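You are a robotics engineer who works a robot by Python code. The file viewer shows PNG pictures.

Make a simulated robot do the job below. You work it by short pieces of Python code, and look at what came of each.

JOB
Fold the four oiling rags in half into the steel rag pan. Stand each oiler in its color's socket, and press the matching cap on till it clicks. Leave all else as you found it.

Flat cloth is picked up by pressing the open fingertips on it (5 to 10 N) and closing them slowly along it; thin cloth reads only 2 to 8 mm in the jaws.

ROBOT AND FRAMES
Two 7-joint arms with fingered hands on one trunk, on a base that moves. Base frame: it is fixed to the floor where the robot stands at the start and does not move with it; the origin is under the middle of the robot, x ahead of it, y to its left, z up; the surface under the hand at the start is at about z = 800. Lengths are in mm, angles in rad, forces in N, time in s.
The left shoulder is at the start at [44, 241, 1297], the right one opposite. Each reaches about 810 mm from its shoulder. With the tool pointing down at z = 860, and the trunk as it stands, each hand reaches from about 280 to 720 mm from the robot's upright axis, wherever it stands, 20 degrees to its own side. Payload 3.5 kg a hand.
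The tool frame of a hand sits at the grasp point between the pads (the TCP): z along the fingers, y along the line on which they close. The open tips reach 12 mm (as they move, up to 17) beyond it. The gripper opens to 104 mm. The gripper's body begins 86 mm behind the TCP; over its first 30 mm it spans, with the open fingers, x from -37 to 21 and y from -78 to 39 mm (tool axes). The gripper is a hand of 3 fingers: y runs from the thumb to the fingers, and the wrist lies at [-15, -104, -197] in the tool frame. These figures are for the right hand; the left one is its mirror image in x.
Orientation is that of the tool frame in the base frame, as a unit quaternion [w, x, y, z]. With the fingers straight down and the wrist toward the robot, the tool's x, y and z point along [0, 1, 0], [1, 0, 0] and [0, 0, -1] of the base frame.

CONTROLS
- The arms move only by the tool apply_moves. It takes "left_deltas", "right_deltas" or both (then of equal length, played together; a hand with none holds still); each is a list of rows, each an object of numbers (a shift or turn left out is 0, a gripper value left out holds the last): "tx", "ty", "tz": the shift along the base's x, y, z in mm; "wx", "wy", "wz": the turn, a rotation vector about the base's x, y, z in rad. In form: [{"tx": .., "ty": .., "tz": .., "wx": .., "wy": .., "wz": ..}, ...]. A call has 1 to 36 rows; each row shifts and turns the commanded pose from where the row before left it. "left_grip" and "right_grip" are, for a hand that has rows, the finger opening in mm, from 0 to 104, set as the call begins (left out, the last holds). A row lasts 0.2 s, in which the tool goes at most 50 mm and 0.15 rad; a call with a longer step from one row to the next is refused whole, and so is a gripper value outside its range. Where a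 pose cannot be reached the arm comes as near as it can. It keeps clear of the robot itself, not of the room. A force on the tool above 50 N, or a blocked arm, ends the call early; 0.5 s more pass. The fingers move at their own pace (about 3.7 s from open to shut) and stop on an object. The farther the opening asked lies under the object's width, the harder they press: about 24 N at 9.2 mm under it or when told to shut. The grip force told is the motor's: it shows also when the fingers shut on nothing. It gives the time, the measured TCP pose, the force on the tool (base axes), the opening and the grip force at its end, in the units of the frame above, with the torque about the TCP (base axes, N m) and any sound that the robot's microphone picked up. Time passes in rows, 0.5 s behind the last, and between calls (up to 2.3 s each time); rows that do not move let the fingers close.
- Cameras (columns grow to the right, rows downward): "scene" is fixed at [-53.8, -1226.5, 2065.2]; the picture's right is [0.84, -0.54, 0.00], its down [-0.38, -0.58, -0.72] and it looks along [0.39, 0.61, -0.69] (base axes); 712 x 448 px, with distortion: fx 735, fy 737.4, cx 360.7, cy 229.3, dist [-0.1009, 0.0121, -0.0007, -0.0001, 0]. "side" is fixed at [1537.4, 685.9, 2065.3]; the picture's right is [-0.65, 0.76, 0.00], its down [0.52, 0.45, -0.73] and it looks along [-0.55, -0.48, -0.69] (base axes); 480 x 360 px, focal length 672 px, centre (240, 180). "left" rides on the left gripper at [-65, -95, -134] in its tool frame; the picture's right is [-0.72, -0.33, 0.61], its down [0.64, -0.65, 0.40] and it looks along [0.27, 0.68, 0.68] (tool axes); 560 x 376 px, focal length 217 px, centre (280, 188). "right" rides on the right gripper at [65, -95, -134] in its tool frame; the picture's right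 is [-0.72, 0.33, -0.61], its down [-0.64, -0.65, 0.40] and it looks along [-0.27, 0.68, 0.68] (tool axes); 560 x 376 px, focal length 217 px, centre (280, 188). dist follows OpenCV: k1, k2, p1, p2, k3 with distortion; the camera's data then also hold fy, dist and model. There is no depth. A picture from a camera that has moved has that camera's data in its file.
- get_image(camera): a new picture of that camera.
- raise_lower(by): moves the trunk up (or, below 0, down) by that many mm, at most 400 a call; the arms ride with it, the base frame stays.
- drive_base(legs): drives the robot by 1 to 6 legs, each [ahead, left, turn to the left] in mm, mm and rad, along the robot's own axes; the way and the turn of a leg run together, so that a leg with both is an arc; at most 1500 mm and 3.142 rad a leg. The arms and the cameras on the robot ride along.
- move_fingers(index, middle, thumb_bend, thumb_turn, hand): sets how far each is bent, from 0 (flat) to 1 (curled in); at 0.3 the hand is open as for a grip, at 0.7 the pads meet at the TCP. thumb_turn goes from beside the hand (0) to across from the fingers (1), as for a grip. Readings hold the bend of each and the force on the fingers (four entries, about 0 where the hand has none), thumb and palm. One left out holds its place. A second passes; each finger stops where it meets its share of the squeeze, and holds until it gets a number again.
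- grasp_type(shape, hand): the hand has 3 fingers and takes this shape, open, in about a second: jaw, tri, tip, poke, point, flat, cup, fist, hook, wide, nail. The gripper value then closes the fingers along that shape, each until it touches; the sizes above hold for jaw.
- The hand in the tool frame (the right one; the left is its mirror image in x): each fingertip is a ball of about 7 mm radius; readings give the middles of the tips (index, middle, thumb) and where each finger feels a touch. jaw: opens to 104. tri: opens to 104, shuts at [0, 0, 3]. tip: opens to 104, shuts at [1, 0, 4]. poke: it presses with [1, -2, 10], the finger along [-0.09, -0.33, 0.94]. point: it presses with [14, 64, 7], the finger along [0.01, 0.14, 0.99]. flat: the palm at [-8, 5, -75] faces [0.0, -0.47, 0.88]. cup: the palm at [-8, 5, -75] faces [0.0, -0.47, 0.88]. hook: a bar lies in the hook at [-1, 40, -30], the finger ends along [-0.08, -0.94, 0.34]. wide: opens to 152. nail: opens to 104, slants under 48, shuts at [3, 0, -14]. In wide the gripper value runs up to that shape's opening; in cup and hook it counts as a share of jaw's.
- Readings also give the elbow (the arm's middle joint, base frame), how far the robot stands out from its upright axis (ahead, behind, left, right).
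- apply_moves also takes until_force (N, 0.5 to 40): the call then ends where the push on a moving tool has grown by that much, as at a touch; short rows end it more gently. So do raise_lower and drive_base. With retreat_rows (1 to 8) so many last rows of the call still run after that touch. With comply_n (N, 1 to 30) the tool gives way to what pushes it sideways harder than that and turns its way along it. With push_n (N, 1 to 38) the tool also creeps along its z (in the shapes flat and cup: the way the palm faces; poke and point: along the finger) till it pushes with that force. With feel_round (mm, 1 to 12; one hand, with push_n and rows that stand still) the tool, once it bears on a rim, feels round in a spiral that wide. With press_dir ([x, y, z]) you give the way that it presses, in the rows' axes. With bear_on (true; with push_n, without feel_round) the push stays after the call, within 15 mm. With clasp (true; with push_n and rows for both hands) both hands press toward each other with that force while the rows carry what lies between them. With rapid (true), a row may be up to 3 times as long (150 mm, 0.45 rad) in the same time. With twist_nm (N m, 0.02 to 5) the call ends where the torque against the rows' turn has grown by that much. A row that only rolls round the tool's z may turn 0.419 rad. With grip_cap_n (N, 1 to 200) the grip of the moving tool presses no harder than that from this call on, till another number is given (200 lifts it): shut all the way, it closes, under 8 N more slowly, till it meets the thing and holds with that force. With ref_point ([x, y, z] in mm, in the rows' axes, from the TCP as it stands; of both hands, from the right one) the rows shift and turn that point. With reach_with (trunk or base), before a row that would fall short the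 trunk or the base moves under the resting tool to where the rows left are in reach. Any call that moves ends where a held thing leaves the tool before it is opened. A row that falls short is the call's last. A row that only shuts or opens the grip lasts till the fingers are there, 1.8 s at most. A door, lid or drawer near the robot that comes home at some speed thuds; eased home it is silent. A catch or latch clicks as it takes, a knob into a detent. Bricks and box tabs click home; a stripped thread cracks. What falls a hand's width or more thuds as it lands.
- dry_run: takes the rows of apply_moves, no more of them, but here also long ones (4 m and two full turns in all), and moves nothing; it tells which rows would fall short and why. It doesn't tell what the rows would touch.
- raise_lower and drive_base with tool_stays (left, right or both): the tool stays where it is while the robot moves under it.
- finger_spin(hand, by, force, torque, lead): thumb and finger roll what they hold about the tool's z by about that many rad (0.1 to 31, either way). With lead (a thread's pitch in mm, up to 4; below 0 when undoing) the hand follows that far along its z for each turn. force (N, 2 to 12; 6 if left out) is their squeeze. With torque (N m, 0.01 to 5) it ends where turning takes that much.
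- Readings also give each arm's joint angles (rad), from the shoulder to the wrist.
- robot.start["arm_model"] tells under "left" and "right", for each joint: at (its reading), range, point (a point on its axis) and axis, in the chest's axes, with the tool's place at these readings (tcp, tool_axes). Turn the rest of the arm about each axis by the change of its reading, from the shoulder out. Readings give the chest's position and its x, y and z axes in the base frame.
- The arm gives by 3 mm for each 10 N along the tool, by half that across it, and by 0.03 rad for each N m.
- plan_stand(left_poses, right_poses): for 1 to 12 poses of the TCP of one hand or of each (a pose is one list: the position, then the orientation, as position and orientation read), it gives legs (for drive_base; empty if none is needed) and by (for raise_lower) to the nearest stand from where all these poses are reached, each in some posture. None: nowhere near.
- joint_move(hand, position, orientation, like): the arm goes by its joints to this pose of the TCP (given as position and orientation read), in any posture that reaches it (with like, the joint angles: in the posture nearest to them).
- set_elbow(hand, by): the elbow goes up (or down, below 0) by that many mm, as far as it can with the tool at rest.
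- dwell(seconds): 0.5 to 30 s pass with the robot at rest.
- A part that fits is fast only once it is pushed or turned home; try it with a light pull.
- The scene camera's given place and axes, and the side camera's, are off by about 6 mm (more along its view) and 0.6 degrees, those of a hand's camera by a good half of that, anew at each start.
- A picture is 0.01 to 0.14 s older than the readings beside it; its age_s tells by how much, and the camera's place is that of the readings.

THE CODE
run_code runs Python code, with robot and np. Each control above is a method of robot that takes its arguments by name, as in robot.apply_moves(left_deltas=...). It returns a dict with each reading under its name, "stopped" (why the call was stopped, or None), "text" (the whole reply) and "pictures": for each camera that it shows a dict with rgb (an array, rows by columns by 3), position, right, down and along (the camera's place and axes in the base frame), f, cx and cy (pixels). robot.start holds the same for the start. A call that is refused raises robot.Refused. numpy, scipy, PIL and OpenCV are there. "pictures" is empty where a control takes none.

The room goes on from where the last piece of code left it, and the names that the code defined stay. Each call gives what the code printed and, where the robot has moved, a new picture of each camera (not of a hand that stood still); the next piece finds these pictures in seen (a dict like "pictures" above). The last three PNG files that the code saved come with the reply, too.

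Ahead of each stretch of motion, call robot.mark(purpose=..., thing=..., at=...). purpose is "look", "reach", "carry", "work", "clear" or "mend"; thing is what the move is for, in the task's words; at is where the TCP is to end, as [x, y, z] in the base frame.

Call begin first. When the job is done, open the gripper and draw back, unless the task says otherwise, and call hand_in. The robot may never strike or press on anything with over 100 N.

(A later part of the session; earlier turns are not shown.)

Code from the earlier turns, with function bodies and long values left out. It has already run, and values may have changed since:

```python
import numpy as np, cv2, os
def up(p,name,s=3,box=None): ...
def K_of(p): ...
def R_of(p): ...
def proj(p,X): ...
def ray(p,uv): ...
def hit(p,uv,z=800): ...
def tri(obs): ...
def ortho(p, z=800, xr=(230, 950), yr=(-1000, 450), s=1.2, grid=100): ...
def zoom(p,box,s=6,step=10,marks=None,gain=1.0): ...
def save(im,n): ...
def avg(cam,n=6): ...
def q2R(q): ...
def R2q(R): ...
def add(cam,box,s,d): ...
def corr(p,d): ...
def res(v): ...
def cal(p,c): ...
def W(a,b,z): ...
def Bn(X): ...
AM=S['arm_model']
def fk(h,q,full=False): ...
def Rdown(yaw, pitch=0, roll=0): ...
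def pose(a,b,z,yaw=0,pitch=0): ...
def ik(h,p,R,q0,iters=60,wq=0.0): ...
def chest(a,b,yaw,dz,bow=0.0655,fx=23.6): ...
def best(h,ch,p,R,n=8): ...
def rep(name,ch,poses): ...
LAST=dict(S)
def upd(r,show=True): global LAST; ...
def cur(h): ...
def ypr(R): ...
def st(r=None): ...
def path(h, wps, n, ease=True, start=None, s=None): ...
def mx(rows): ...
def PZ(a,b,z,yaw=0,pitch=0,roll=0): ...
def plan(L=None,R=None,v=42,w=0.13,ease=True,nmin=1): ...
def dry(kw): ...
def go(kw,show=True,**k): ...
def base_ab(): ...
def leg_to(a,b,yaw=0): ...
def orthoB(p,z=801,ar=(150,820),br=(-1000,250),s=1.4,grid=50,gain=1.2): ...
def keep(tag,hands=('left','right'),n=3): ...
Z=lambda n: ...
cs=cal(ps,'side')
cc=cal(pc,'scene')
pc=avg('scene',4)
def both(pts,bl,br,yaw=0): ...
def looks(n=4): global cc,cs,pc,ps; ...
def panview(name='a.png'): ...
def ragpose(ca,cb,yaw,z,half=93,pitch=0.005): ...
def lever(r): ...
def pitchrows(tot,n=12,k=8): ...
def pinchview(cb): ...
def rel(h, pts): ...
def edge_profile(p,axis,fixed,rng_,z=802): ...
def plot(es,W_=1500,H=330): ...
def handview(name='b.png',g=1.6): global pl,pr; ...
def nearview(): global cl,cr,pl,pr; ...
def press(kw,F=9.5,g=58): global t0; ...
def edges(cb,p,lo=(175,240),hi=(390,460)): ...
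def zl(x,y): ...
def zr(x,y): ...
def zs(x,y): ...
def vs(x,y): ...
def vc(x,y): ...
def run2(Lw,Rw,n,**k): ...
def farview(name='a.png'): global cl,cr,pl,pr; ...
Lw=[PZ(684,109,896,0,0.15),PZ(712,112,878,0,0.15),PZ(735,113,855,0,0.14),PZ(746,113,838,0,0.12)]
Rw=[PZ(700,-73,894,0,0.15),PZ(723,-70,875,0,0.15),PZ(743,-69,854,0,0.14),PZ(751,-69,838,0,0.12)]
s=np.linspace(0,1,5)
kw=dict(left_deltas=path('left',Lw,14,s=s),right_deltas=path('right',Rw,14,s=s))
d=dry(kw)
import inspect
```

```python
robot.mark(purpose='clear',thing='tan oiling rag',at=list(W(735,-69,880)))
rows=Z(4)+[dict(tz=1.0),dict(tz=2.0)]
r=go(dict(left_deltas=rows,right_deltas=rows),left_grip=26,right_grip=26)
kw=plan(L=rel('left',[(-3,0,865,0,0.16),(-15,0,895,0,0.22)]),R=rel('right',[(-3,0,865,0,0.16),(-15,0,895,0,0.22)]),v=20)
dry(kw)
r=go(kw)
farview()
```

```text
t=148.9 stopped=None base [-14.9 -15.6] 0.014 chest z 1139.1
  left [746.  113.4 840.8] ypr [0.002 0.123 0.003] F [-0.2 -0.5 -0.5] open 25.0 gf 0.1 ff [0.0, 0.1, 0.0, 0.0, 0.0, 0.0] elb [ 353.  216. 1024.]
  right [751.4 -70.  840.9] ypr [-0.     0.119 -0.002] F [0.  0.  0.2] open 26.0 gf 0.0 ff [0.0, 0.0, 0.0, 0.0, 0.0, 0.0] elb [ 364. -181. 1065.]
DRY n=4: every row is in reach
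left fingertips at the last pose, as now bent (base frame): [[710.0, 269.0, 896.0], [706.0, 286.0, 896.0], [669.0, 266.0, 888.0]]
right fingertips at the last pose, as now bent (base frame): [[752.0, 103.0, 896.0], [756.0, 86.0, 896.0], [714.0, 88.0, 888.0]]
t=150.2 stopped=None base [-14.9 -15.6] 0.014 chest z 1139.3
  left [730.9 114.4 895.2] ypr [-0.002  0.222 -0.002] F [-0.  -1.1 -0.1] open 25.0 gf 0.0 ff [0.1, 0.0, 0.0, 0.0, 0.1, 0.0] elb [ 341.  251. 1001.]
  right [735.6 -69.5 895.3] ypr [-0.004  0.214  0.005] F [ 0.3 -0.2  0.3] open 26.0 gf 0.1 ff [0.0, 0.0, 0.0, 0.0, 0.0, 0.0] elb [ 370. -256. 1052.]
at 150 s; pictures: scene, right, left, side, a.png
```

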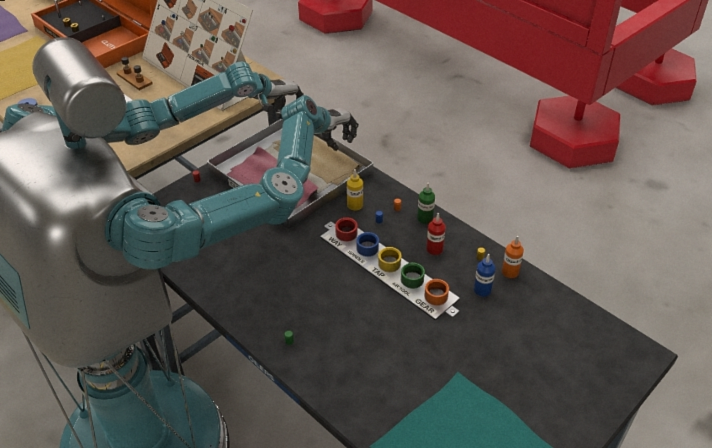

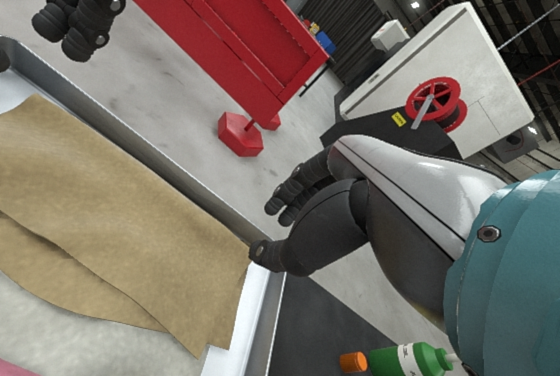

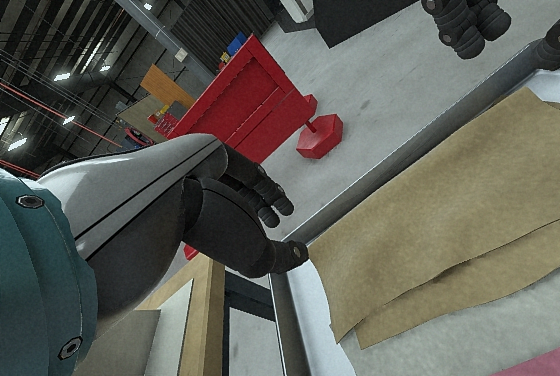

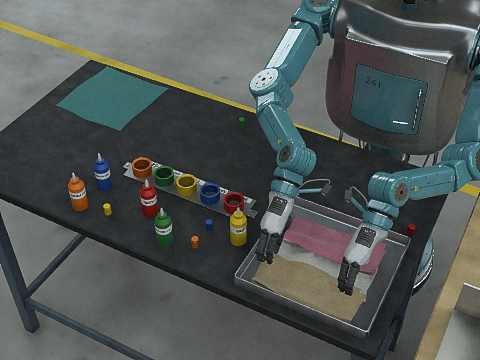

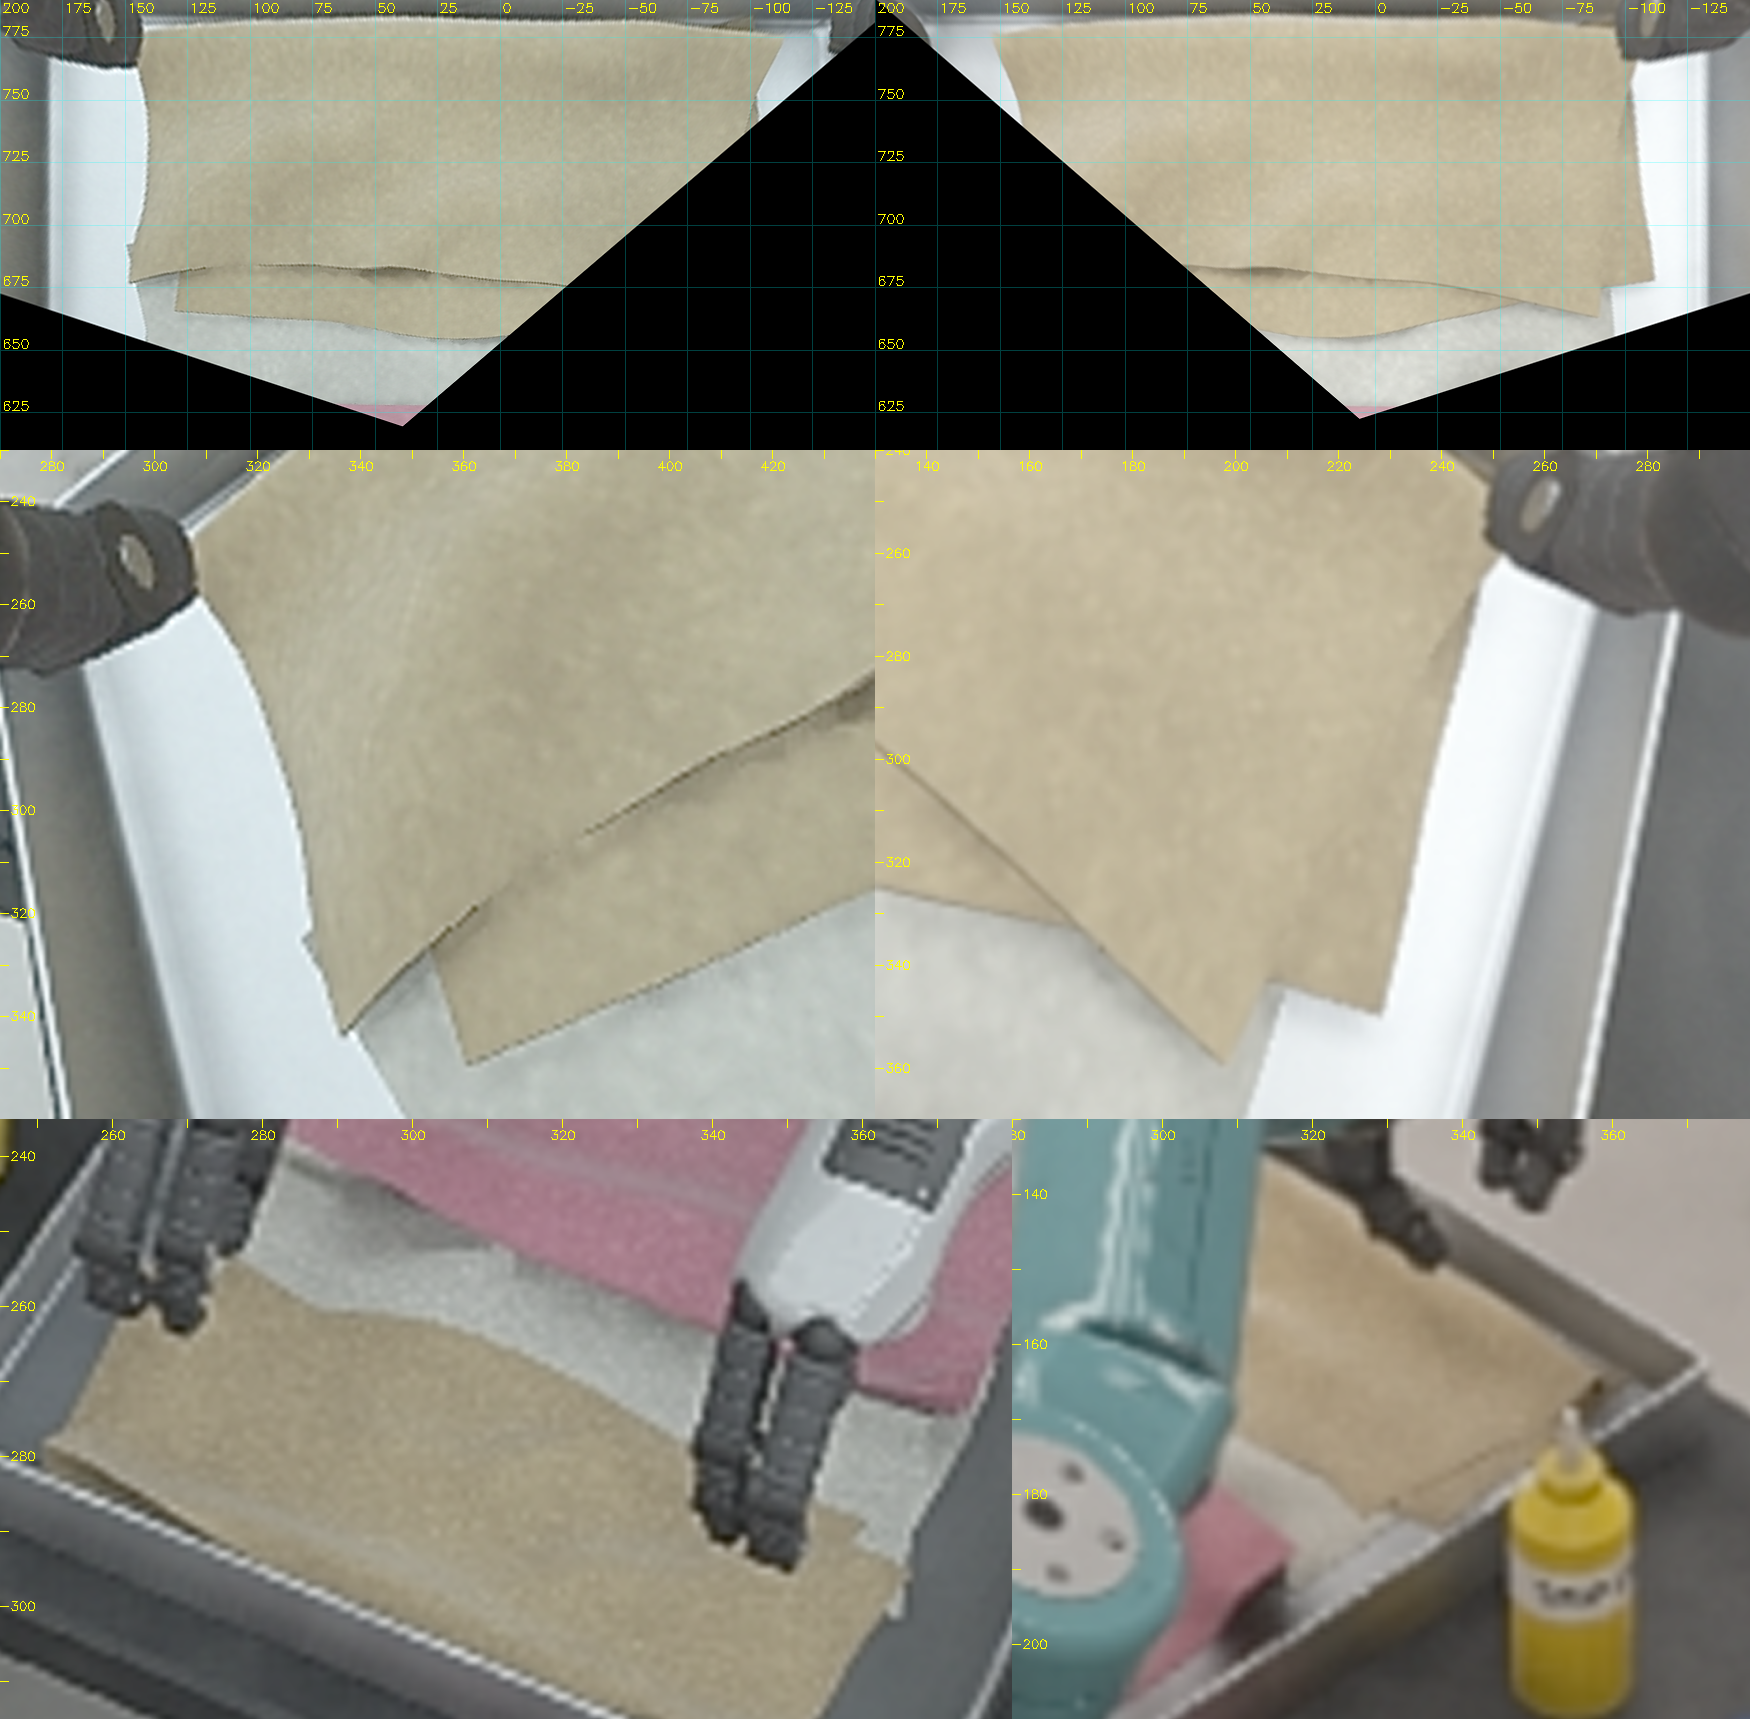

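```python
def ch2(a,b,yaw,dz):
    bow=np.interp(-dz,[0,105,160],[0.0655,0.135,0.188]); fx=np.interp(-dz,[0,105,160],[23.6,48.6,70])
    return chest(a,b,yaw,dz,bow,fx)
print(AM['right']['range'])
for dz in (0,-60,-100,-160):
    for a in (-25,-80,-130):
        rep('pinch dz %d a %d'%(dz,a),ch2(a,-831,-0.04,dz),[('left',322,-738,812,-0.04,0.01),('right',314,-924,812,-0.04,0.01),('left',a+440,-738,985,-0.04,0.35),('right',a+440,-924,985,-0.04,0.35)])
for dz in (0,-60,-100,-160):
    rep('lay dz %d'%dz,ch2(-10,-18,0.01,dz),[('left',540,115,960,0,0.1),('right',540,-68,960,0,0.1),('left',660,115,842,0,0.0),('right',660,-68,842,0,0.0)])
looks(6)
save(np.hstack([orthoB(cs,z=812,ar=(460,810),br=(-160,210),s=2.4,grid=25),orthoB(cc,z=812,ar=(460,810),br=(-160,210),s=2.4,grid=25)]),'a.png')
save(zoom(pc,(40,260,300,448),6,gain=1.6),'b.png')
```

```text
[[-1.15192, 2.96706], [-0.40143, 2.56563], [-2.56563, 2.56563], [0.03491, 2.51327], [-2.86234, 2.86234], [-2.00713, 2.00713], [-3.00197, 3.00197]]
pinch dz 0 a -25:  | 0.53 q4=1.98 q6=-1.20 ez=1000 | 0.58 q4=1.94 q6=-1.25 ez=998 | 0.26 q4=2.25 q6=-1.40 ez=1006 | 0.34 q4=2.17 q6=-1.36 ez=997
pinch dz 0 a -80:  | 0.62 q4=1.84 q6=-1.19 ez=998 | 0.63 q4=1.79 q6=-1.24 ez=1001 | 0.26 q4=2.25 q6=-1.40 ez=1006 | 0.34 q4=2.17 q6=-1.36 ez=997
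pinch dz 0 a -130:  | 0.53 q4=1.68 q6=-1.14 ez=999 | 0.59 q4=1.63 q6=-1.20 ez=1010 | 0.26 q4=2.25 q6=-1.40 ez=1006 | 0.34 q4=2.17 q6=-1.36 ez=997
pinch dz -60 a -25:  | 0.31 q4=2.21 q6=-1.42 ez=940 | 0.35 q4=2.16 q6=-1.39 ez=936 | 0.10 q4=2.41 q6=-1.63 ez=946 | 0.19 q4=2.32 q6=-1.51 ez=940
pinch dz -60 a -80:  | 0.45 q4=2.07 q6=-1.40 ez=937 | 0.50 q4=2.02 q6=-1.47 ez=947 | 0.10 q4=2.41 q6=-1.63 ez=946 | 0.19 q4=2.32 q6=-1.51 ez=940
pinch dz -60 a -130:  | 0.53 q4=1.91 q6=-1.36 ez=938 | 0.59 q4=1.86 q6=-1.42 ez=953 | 0.10 q4=2.41 q6=-1.63 ez=946 | 0.19 q4=2.32 q6=-1.51 ez=940
pinch dz -100 a -25:  | 0.17 q4=2.34 q6=-1.54 ez=896 | 0.22 q4=2.29 q6=-1.43 ez=904 | 0.02 q4=2.49 q6=-1.80 ez=911 | 0.12 q4=2.40 q6=-1.64 ez=909
pinch dz -100 a -80:  | 0.31 q4=2.20 q6=-1.55 ez=896 | 0.36 q4=2.15 q6=-1.52 ez=893 | 0.02 q4=2.49 q6=-1.80 ez=911 | 0.12 q4=2.40 q6=-1.64 ez=909
pinch dz -100 a -130:  | 0.47 q4=2.05 q6=-1.50 ez=898 | 0.47 q4=1.99 q6=-1.53 ez=901 | 0.02 q4=2.49 q6=-1.80 ez=911 | 0.12 q4=2.40 q6=-1.64 ez=909
pinch dz -160 a -25:  | -- | 0.03 q4=2.49 q6=-1.57 ez=859 | -- | 0.02 q4=2.49 q6=-1.89 ez=872
pinch dz -160 a -80:  | 0.12 q4=2.40 q6=-1.78 ez=833 | 0.17 q4=2.34 q6=-1.69 ez=839 | -- | 0.02 q4=2.49 q6=-1.89 ez=872
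pinch dz -160 a -130:  | 0.27 q4=2.24 q6=-1.70 ez=837 | 0.28 q4=2.18 q6=-1.72 ez=839 | -- | 0.02 q4=2.49 q6=-1.89 ez=872
lay dz 0:  | 0.44 q4=1.71 q6=-1.39 ez=1032 | 0.58 q4=1.60 q6=-1.43 ez=1076 | -- | --
lay dz -60:  | 0.40 q4=1.86 q6=-1.60 ez=981 | 0.39 q4=1.75 q6=-1.62 ez=1030 | 0.32 q4=0.82 q6=-1.01 ez=1050 | 0.29 q4=0.62 q6=-0.95 ez=1084
lay dz -100:  | 0.28 q4=1.94 q6=-1.73 ez=948 | 0.27 q4=1.83 q6=-1.74 ez=961 | 0.33 q4=1.03 q6=-1.18 ez=1001 | 0.36 q4=0.89 q6=-1.14 ez=1033
lay dz -160:  | 0.09 q4=2.04 q6=-1.91 ez=911 | 0.09 q4=1.93 q6=-1.91 ez=919 | 0.33 q4=1.30 q6=-1.43 ez=935 | 0.42 q4=1.18 q6=-1.39 ez=969
at 150 s; pictures: a.png, b.png
```

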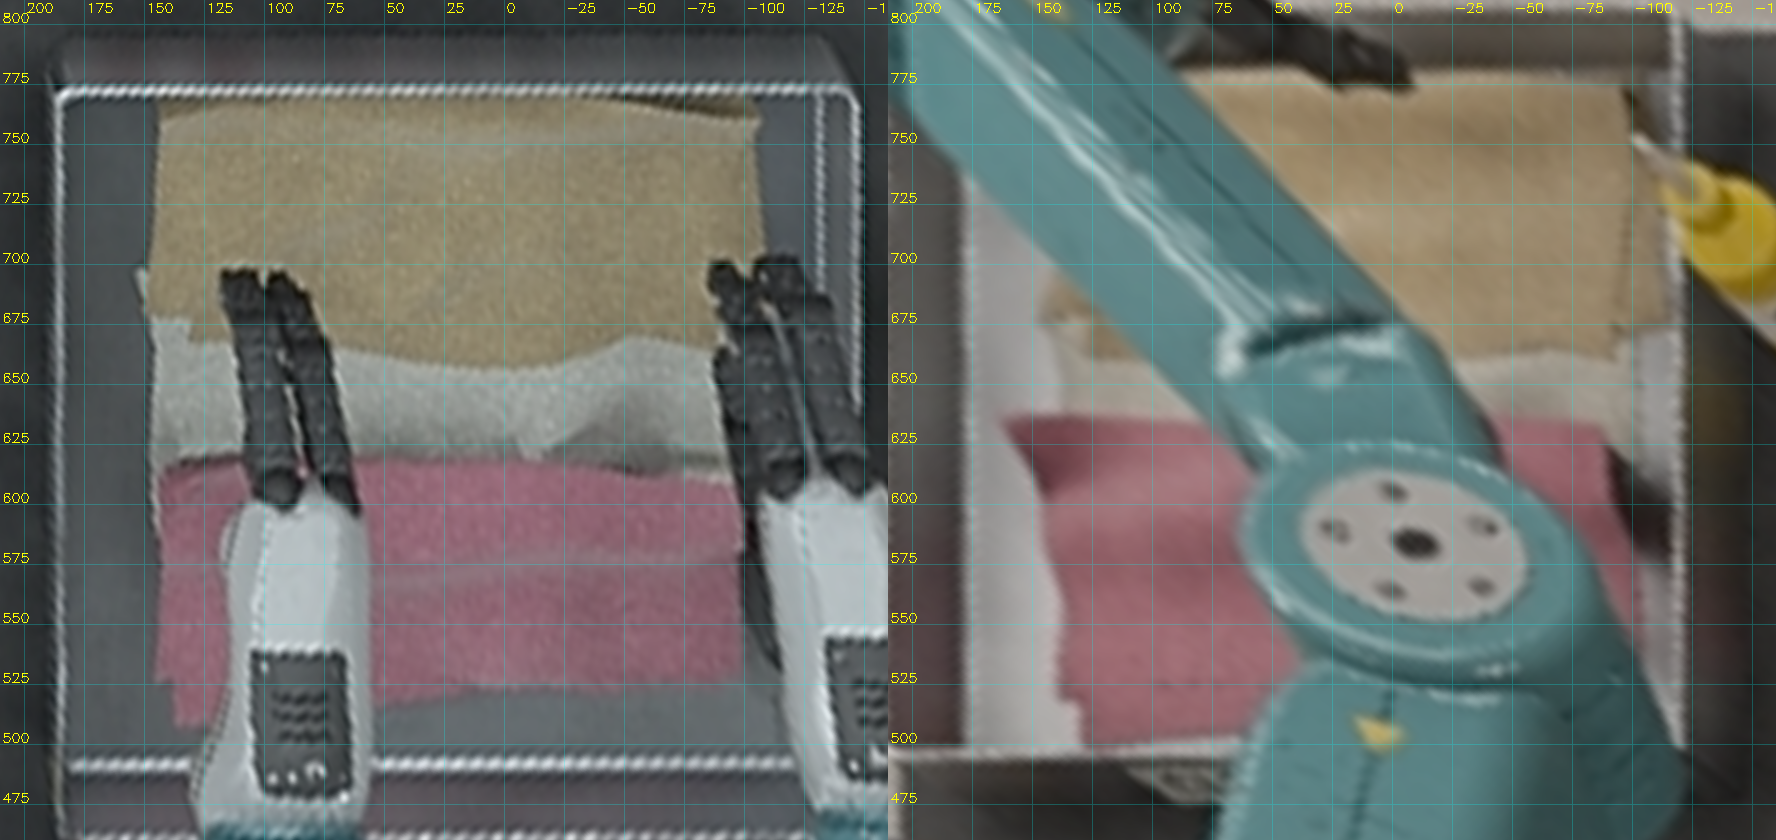

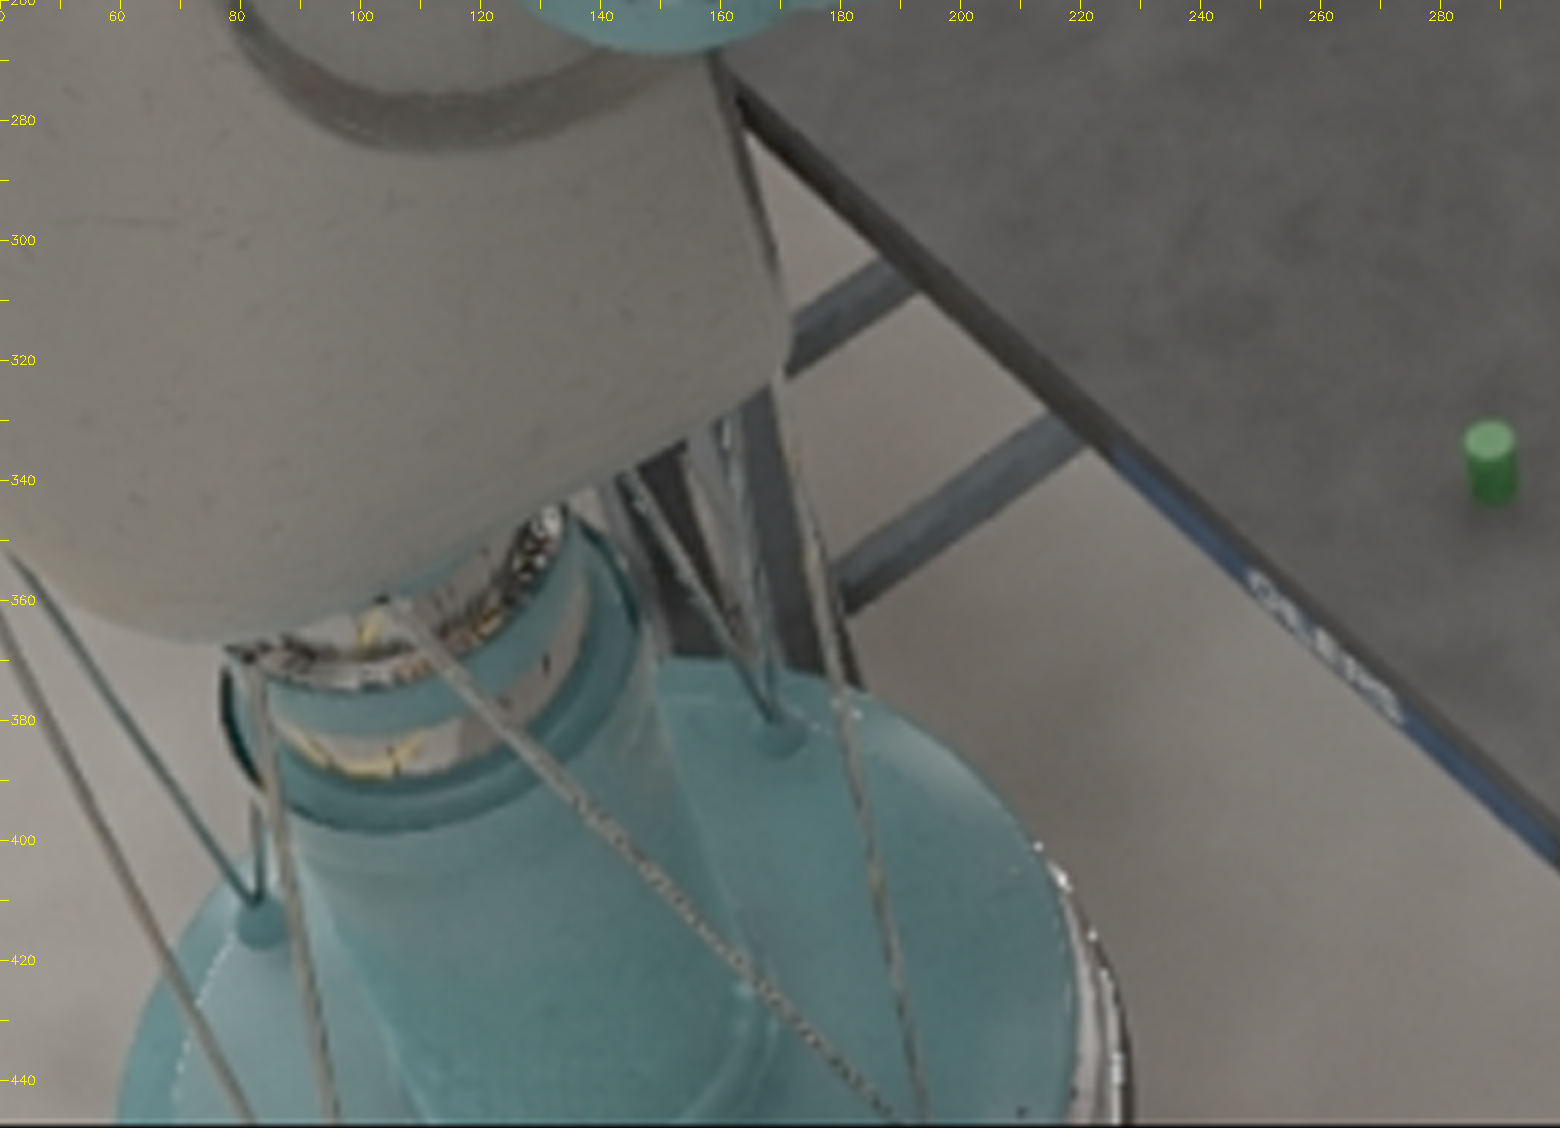

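```python
robot.mark(purpose='clear',thing='tan oiling rag',at=list(W(730,-69,995)))
r=upd(robot.raise_lower(by=100))
zl=min(cur('left')[0][2],cur('right')[0][2]); print(zl)
assert zl>970
robot.mark(purpose='reach',thing='teal oiling rag',at=list(W(314,-924,822)))
lg=leg_to(-90,-831,-0.04); print(lg)
r=upd(robot.drive_base(legs=[lg]))
looks(6)
save(np.hstack([orthoB(cs,ar=(160,480),br=(-1000,-660),s=2.6),orthoB(cc,ar=(160,480),br=(-1000,-660),s=2.6)]),'a.png')
print(edges(-831,cs))
```

```text
t=152.1 stopped=None base [-14.9 -15.6] 0.014 chest z 1239.3
  left [731.1 113.8 992.5] ypr [-0.004  0.219 -0.001] F [ 0.1 -0.7  0. ] open 25.0 gf 0.1 ff [0.0, 0.0, 0.0, 0.1, 0.0, 0.0] elb [ 320.  205. 1120.]
  right [736.3 -69.8 993. ] ypr [-0.002  0.218  0.   ] F [0.2 0.1 0. ] open 26.0 gf 0.0 ff [0.0, 0.1, 0.0, 0.0, 0.1, 0.0] elb [ 333. -193. 1154.]
992.5
[-64.41183808145135, -816.3874759462942, -0.053716110743659146]
t=156.6 stopped=None base [ -87.  -807.1] -0.044 chest z 1239.4
  left [ 661.9 -727.5  995. ] ypr [-0.059  0.222 -0.001] F [-0.2 -0.5 -0.1] open 25.0 gf 0.1 ff [0.0, 0.1, 0.1, 0.1, 0.0, 0.0] elb [ 256. -613. 1121.]
  right [ 656.8 -911.2  995.4] ypr [-0.058  0.222 -0.001] F [ 0.3 -0.5  0.2] open 26.0 gf 0.1 ff [0.0, 0.0, 0.0, 0.1, 0.1, 0.0] elb [  248. -1012.  1154.]
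{'L': (np.float64(177.6), np.float64(445.4)), 'M': (np.float64(177.8), np.float64(449.3)), 'R': (np.float64(177.8), np.float64(394.5))}
at 157 s; pictures: scene, right, left, side, a.png
```

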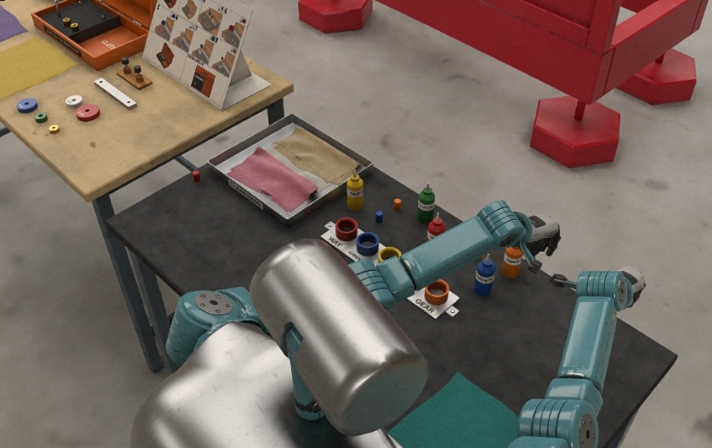

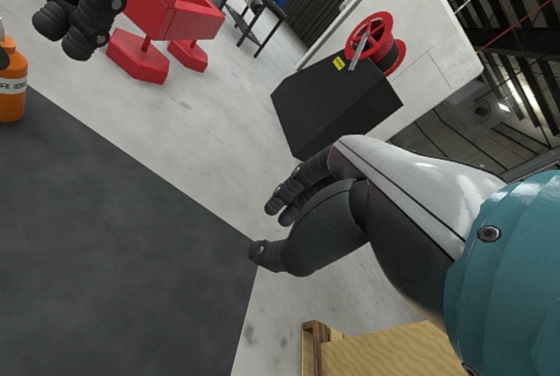

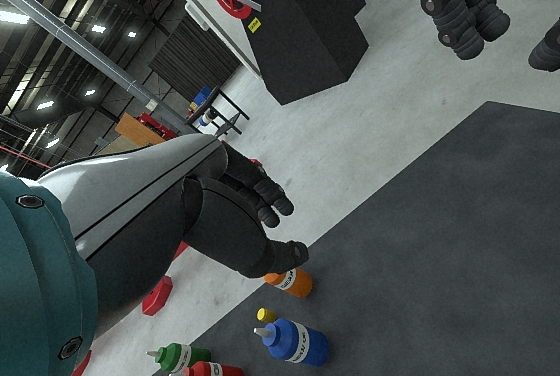

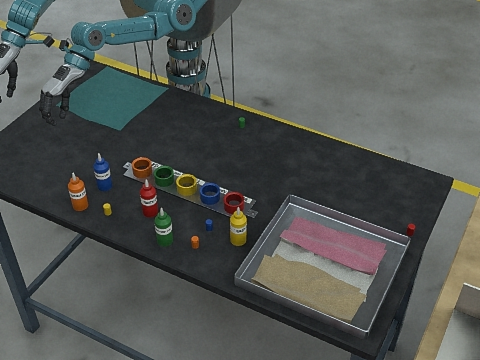

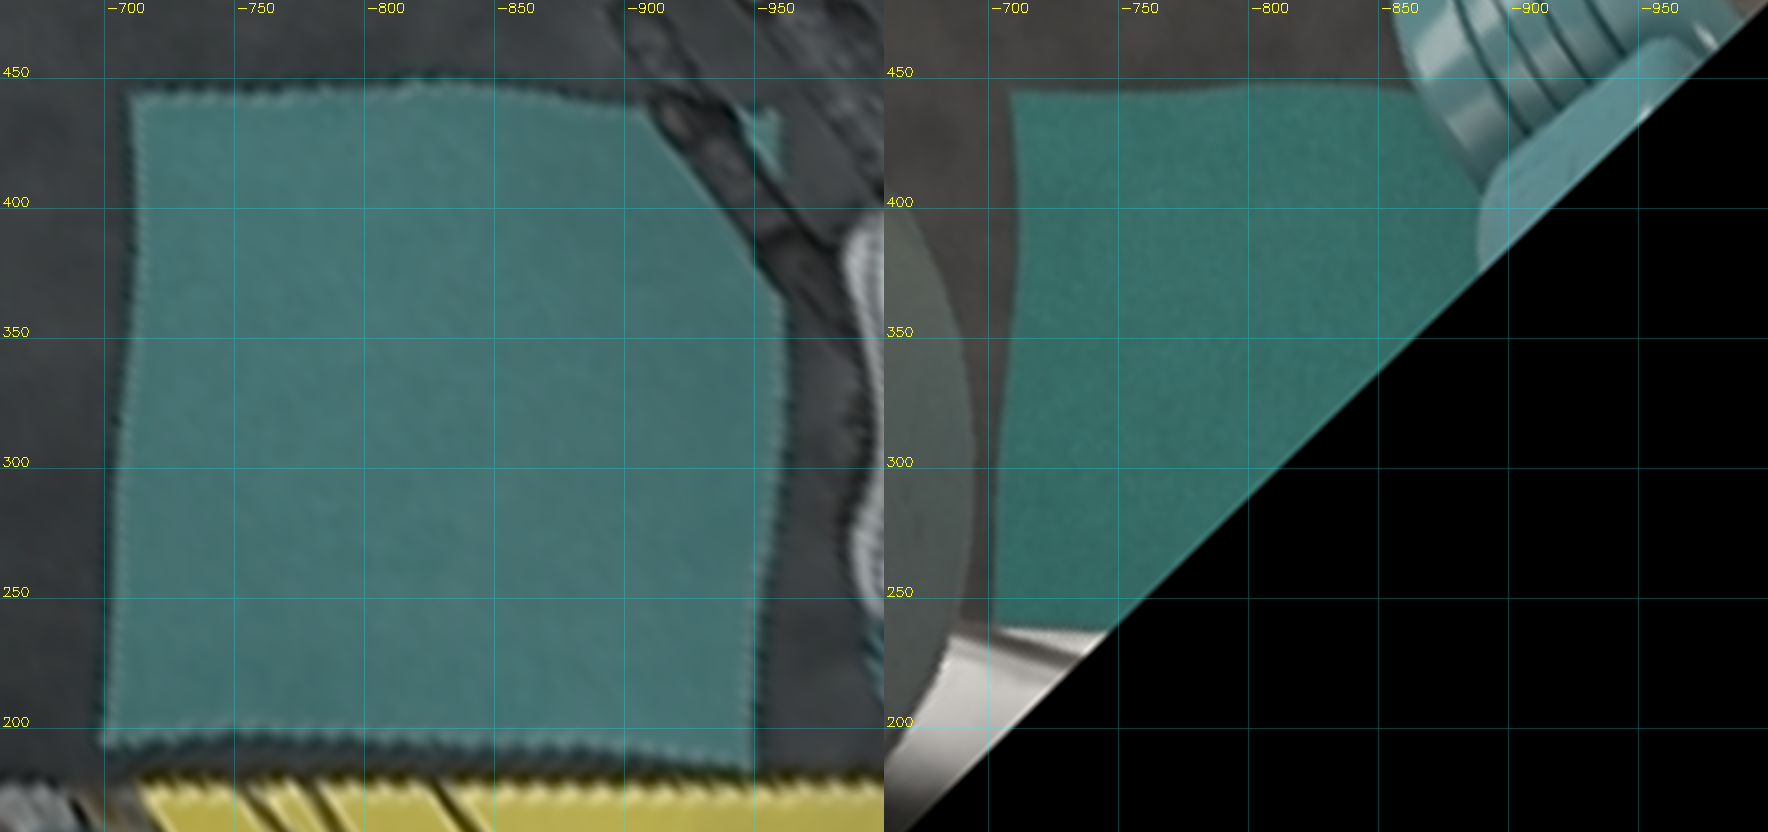

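```python
TEAL=(328,-833.5,-0.04)
l,rr=ragpose(*TEAL,812)
robot.mark(purpose='reach',thing='teal oiling rag',at=list(rr[0]))
l0,r0=ragpose(*TEAL,822)
l1,r1=ragpose(TEAL[0]+25,TEAL[1],TEAL[2],870,pitch=0.03)
l2,r2=ragpose(TEAL[0]+170,TEAL[1]+5,TEAL[2],965,pitch=0.12)
kw=plan(L=[l2,l1,l0],R=[r2,r1,r0],v=38); d=dry(kw)
if 'every row' in d['text']: r=press(kw,F=8.5,g=60)
pinchview(-833)
```

```text
DRY n=13: every row is in reach
left fingertips at the last pose, as now bent (base frame): [[507.0, -652.0, 818.0], [504.0, -636.0, 818.0], [465.0, -654.0, 819.0]]
right fingertips at the last pose, as now bent (base frame): [[537.0, -824.0, 818.0], [540.0, -841.0, 818.0], [498.0, -837.0, 819.0]]
t=159.6 stopped=None base [ -87.  -807.4] -0.044 chest z 1239.8
  left [ 331.3 -740.7  821.9] ypr [-0.04   0.007 -0.002] F [ 0.3 -0.1  0.5] open 59.2 gf 0.0 ff [0.0, 0.0, 0.0, 0.0, 0.0, 0.1] elb [  69. -498.  959.]
  right [ 324.1 -926.2  822. ] ypr [-0.042  0.007 -0.002] F [0.3 0.3 1. ] open 59.3 gf 0.2 ff [0.0, 0.0, 0.0, 0.0, 0.0, 0.0] elb [   43. -1147.   961.]
t=161.5 stopped=None base [ -87.  -807.4] -0.044 chest z 1239.8
  left [ 332.  -740.6  812.7] ypr [-0.039  0.011 -0.001] F [-1.2  1.1  7.9] open 59.2 gf 0.1 ff [0.0, 0.1, 0.0, 0.0, 0.0, 0.0] elb [  66. -498.  958.]
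  right [ 324.5 -926.7  812. ] ypr [-0.043  0.007 -0.002] F [-1.6 -1.4  8.1] open 59.8 gf 0.1 ff [0.0, 0.0, 0.1, 0.1, 0.0, 0.1] elb [   40. -1147.   960.]
left load at a 11 b 3 [[-5.8, 37.3, 3.8], [11.0, 37.2, 4.4], [-0.3, -38.5, 3.4]]
right load at a 4 b 2 [[6.1, 37.5, 4.1], [-11.2, 36.9, 4.4], [0.6, -39.4, 3.2]]
at 162 s; pictures: scene, right, left, side, a.png
```

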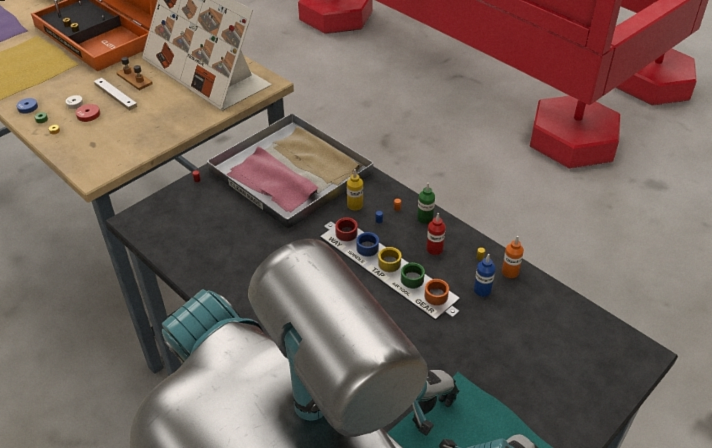

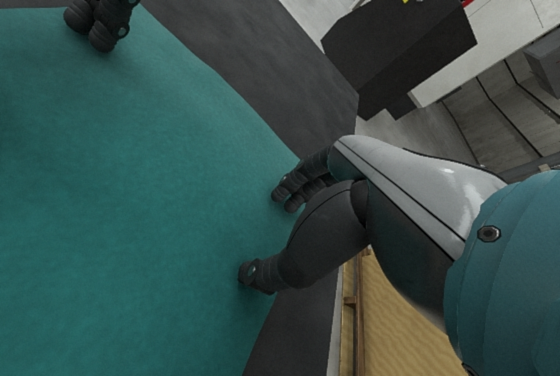

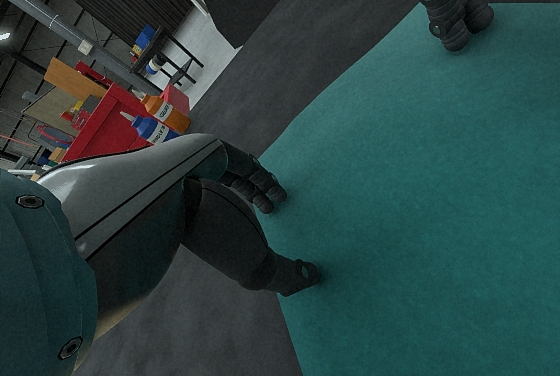

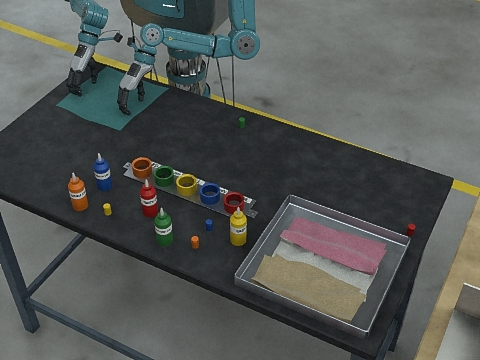

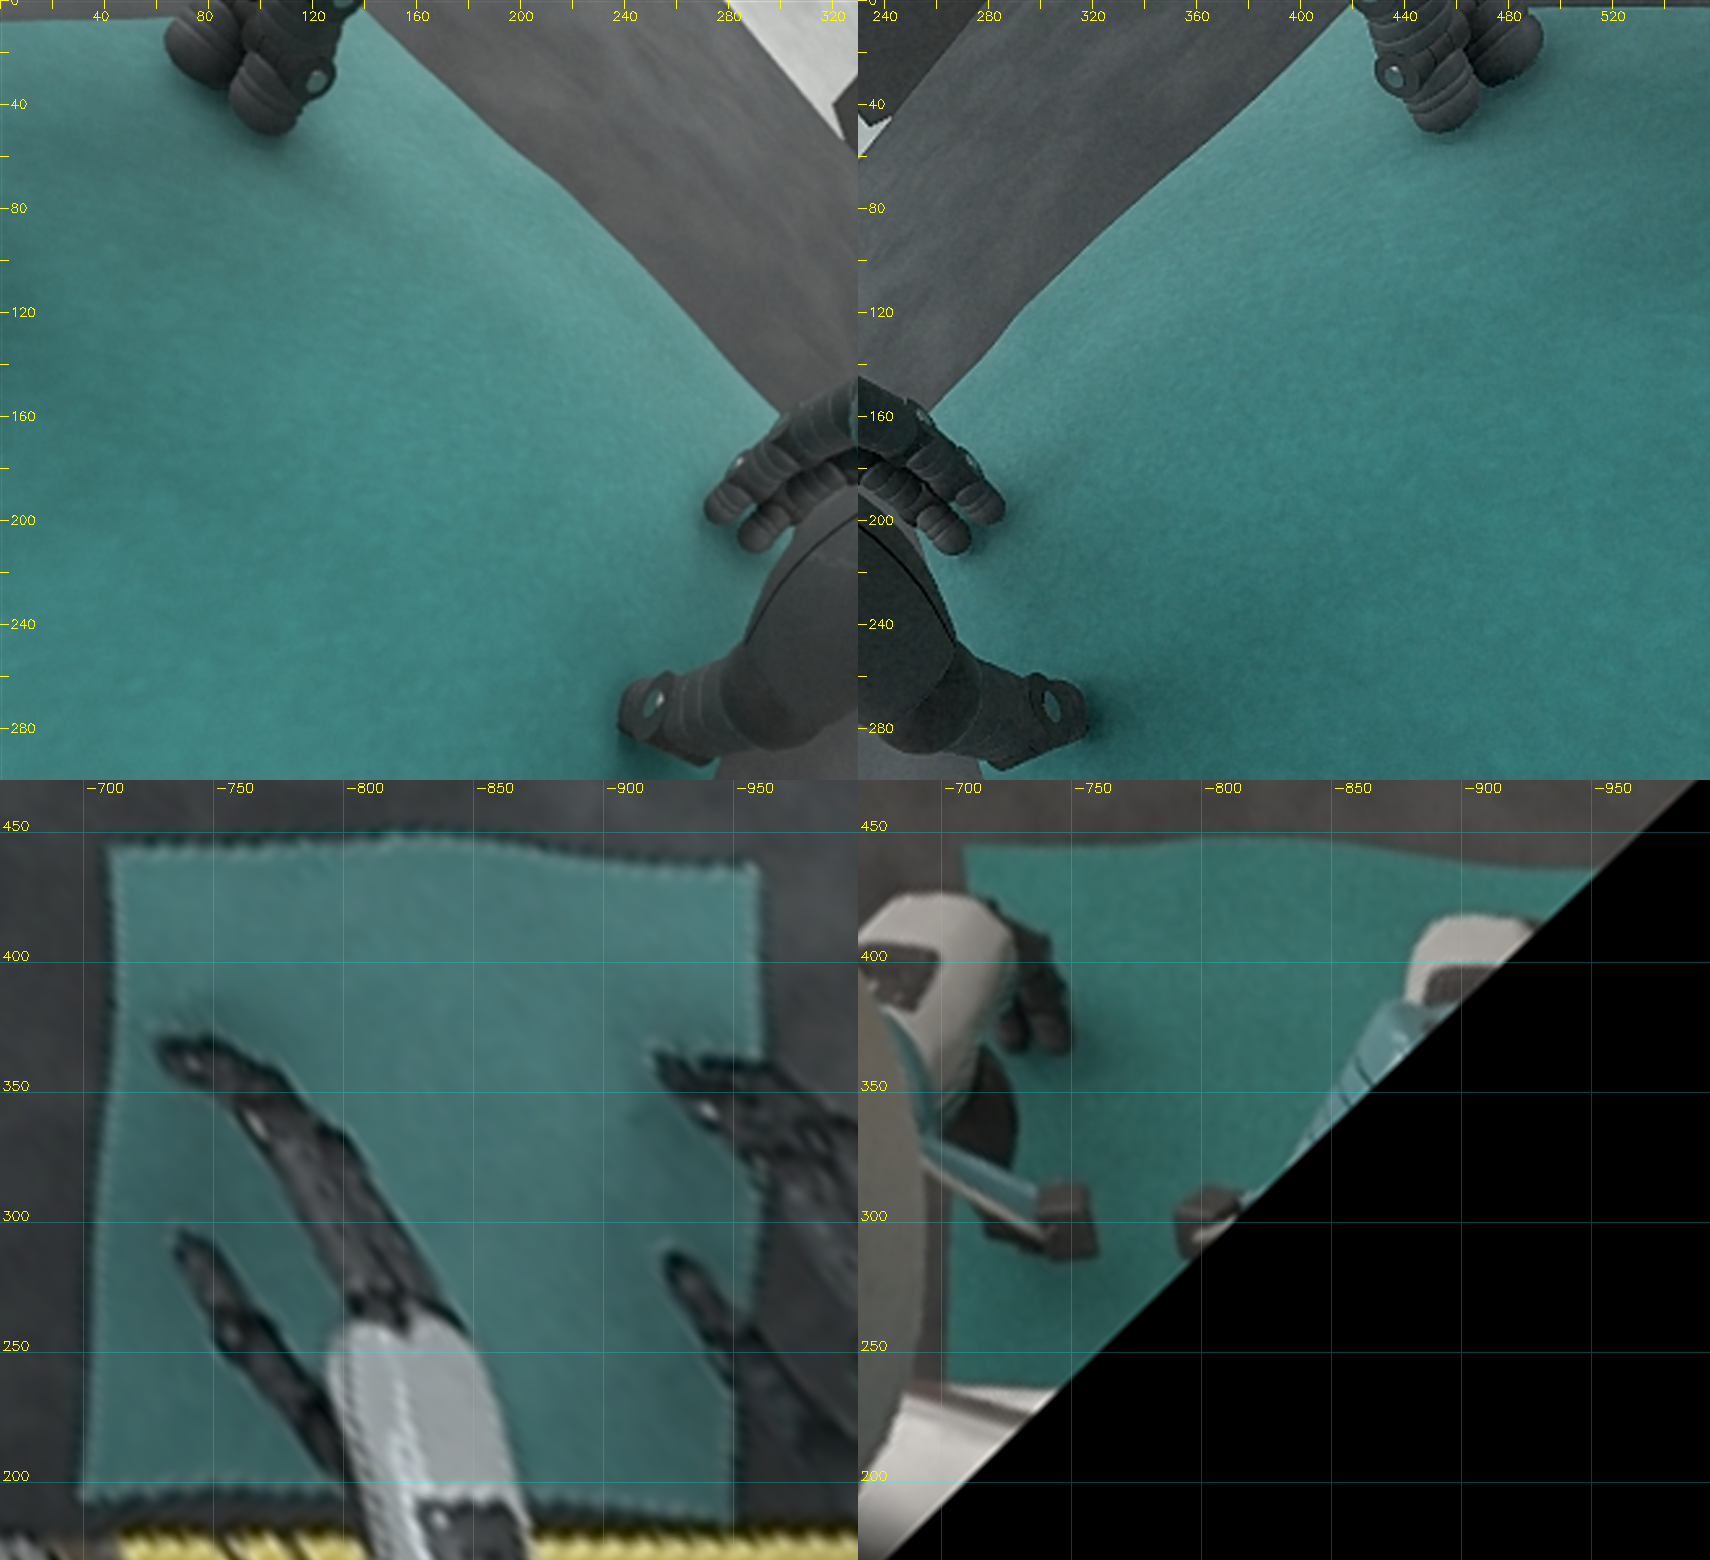

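```python
robot.mark(purpose='work',thing='teal oiling rag',at=list(rr[0]))
r=go(dict(left_deltas=pitchrows(0.014),right_deltas=pitchrows(0.016)),push_n=8.5,left_grip=0,right_grip=0)
lever(r)
pinchview(-833)
```

```text
t=164.1 stopped=stopped in row 11 (right hand): the held thing left the tool; the commanded pose is now the measured one base [ -87.  -807.4] -0.044 chest z 1239.8
  left [ 332.8 -740.9  813.7] ypr [-0.039  0.021 -0.003] F [ 0.6 -0.4  0.5] open 40.4 gf 0.1 ff [0.0, 0.1, 0.1, 0.1, 0.0, 0.0] elb [  65. -498.  957.]
  right [ 324.7 -926.5  811.8] ypr [-0.042  0.02   0.004] F [-0.2  0.5  6.4] open 8.2 gf 0.1 ff [0.1, 0.0, 0.0, 0.0, 0.1, 0.1] elb [   38. -1149.   960.]
  ! stopped in row 11 (right hand): the held thing left the tool; the commanded pose is now the measured one
left load at a 202 b 78 [[-6.4, 7.1, 5.3], [11.1, 36.6, 4.6], [-0.3, -36.7, 2.9]]
right load at a 11 b 6 [[6.0, 4.1, 4.5], [-10.9, 16.4, 4.4], [-0.3, -10.1, 2.3]]
at 164 s; pictures: scene, right, left, side, a.png
```

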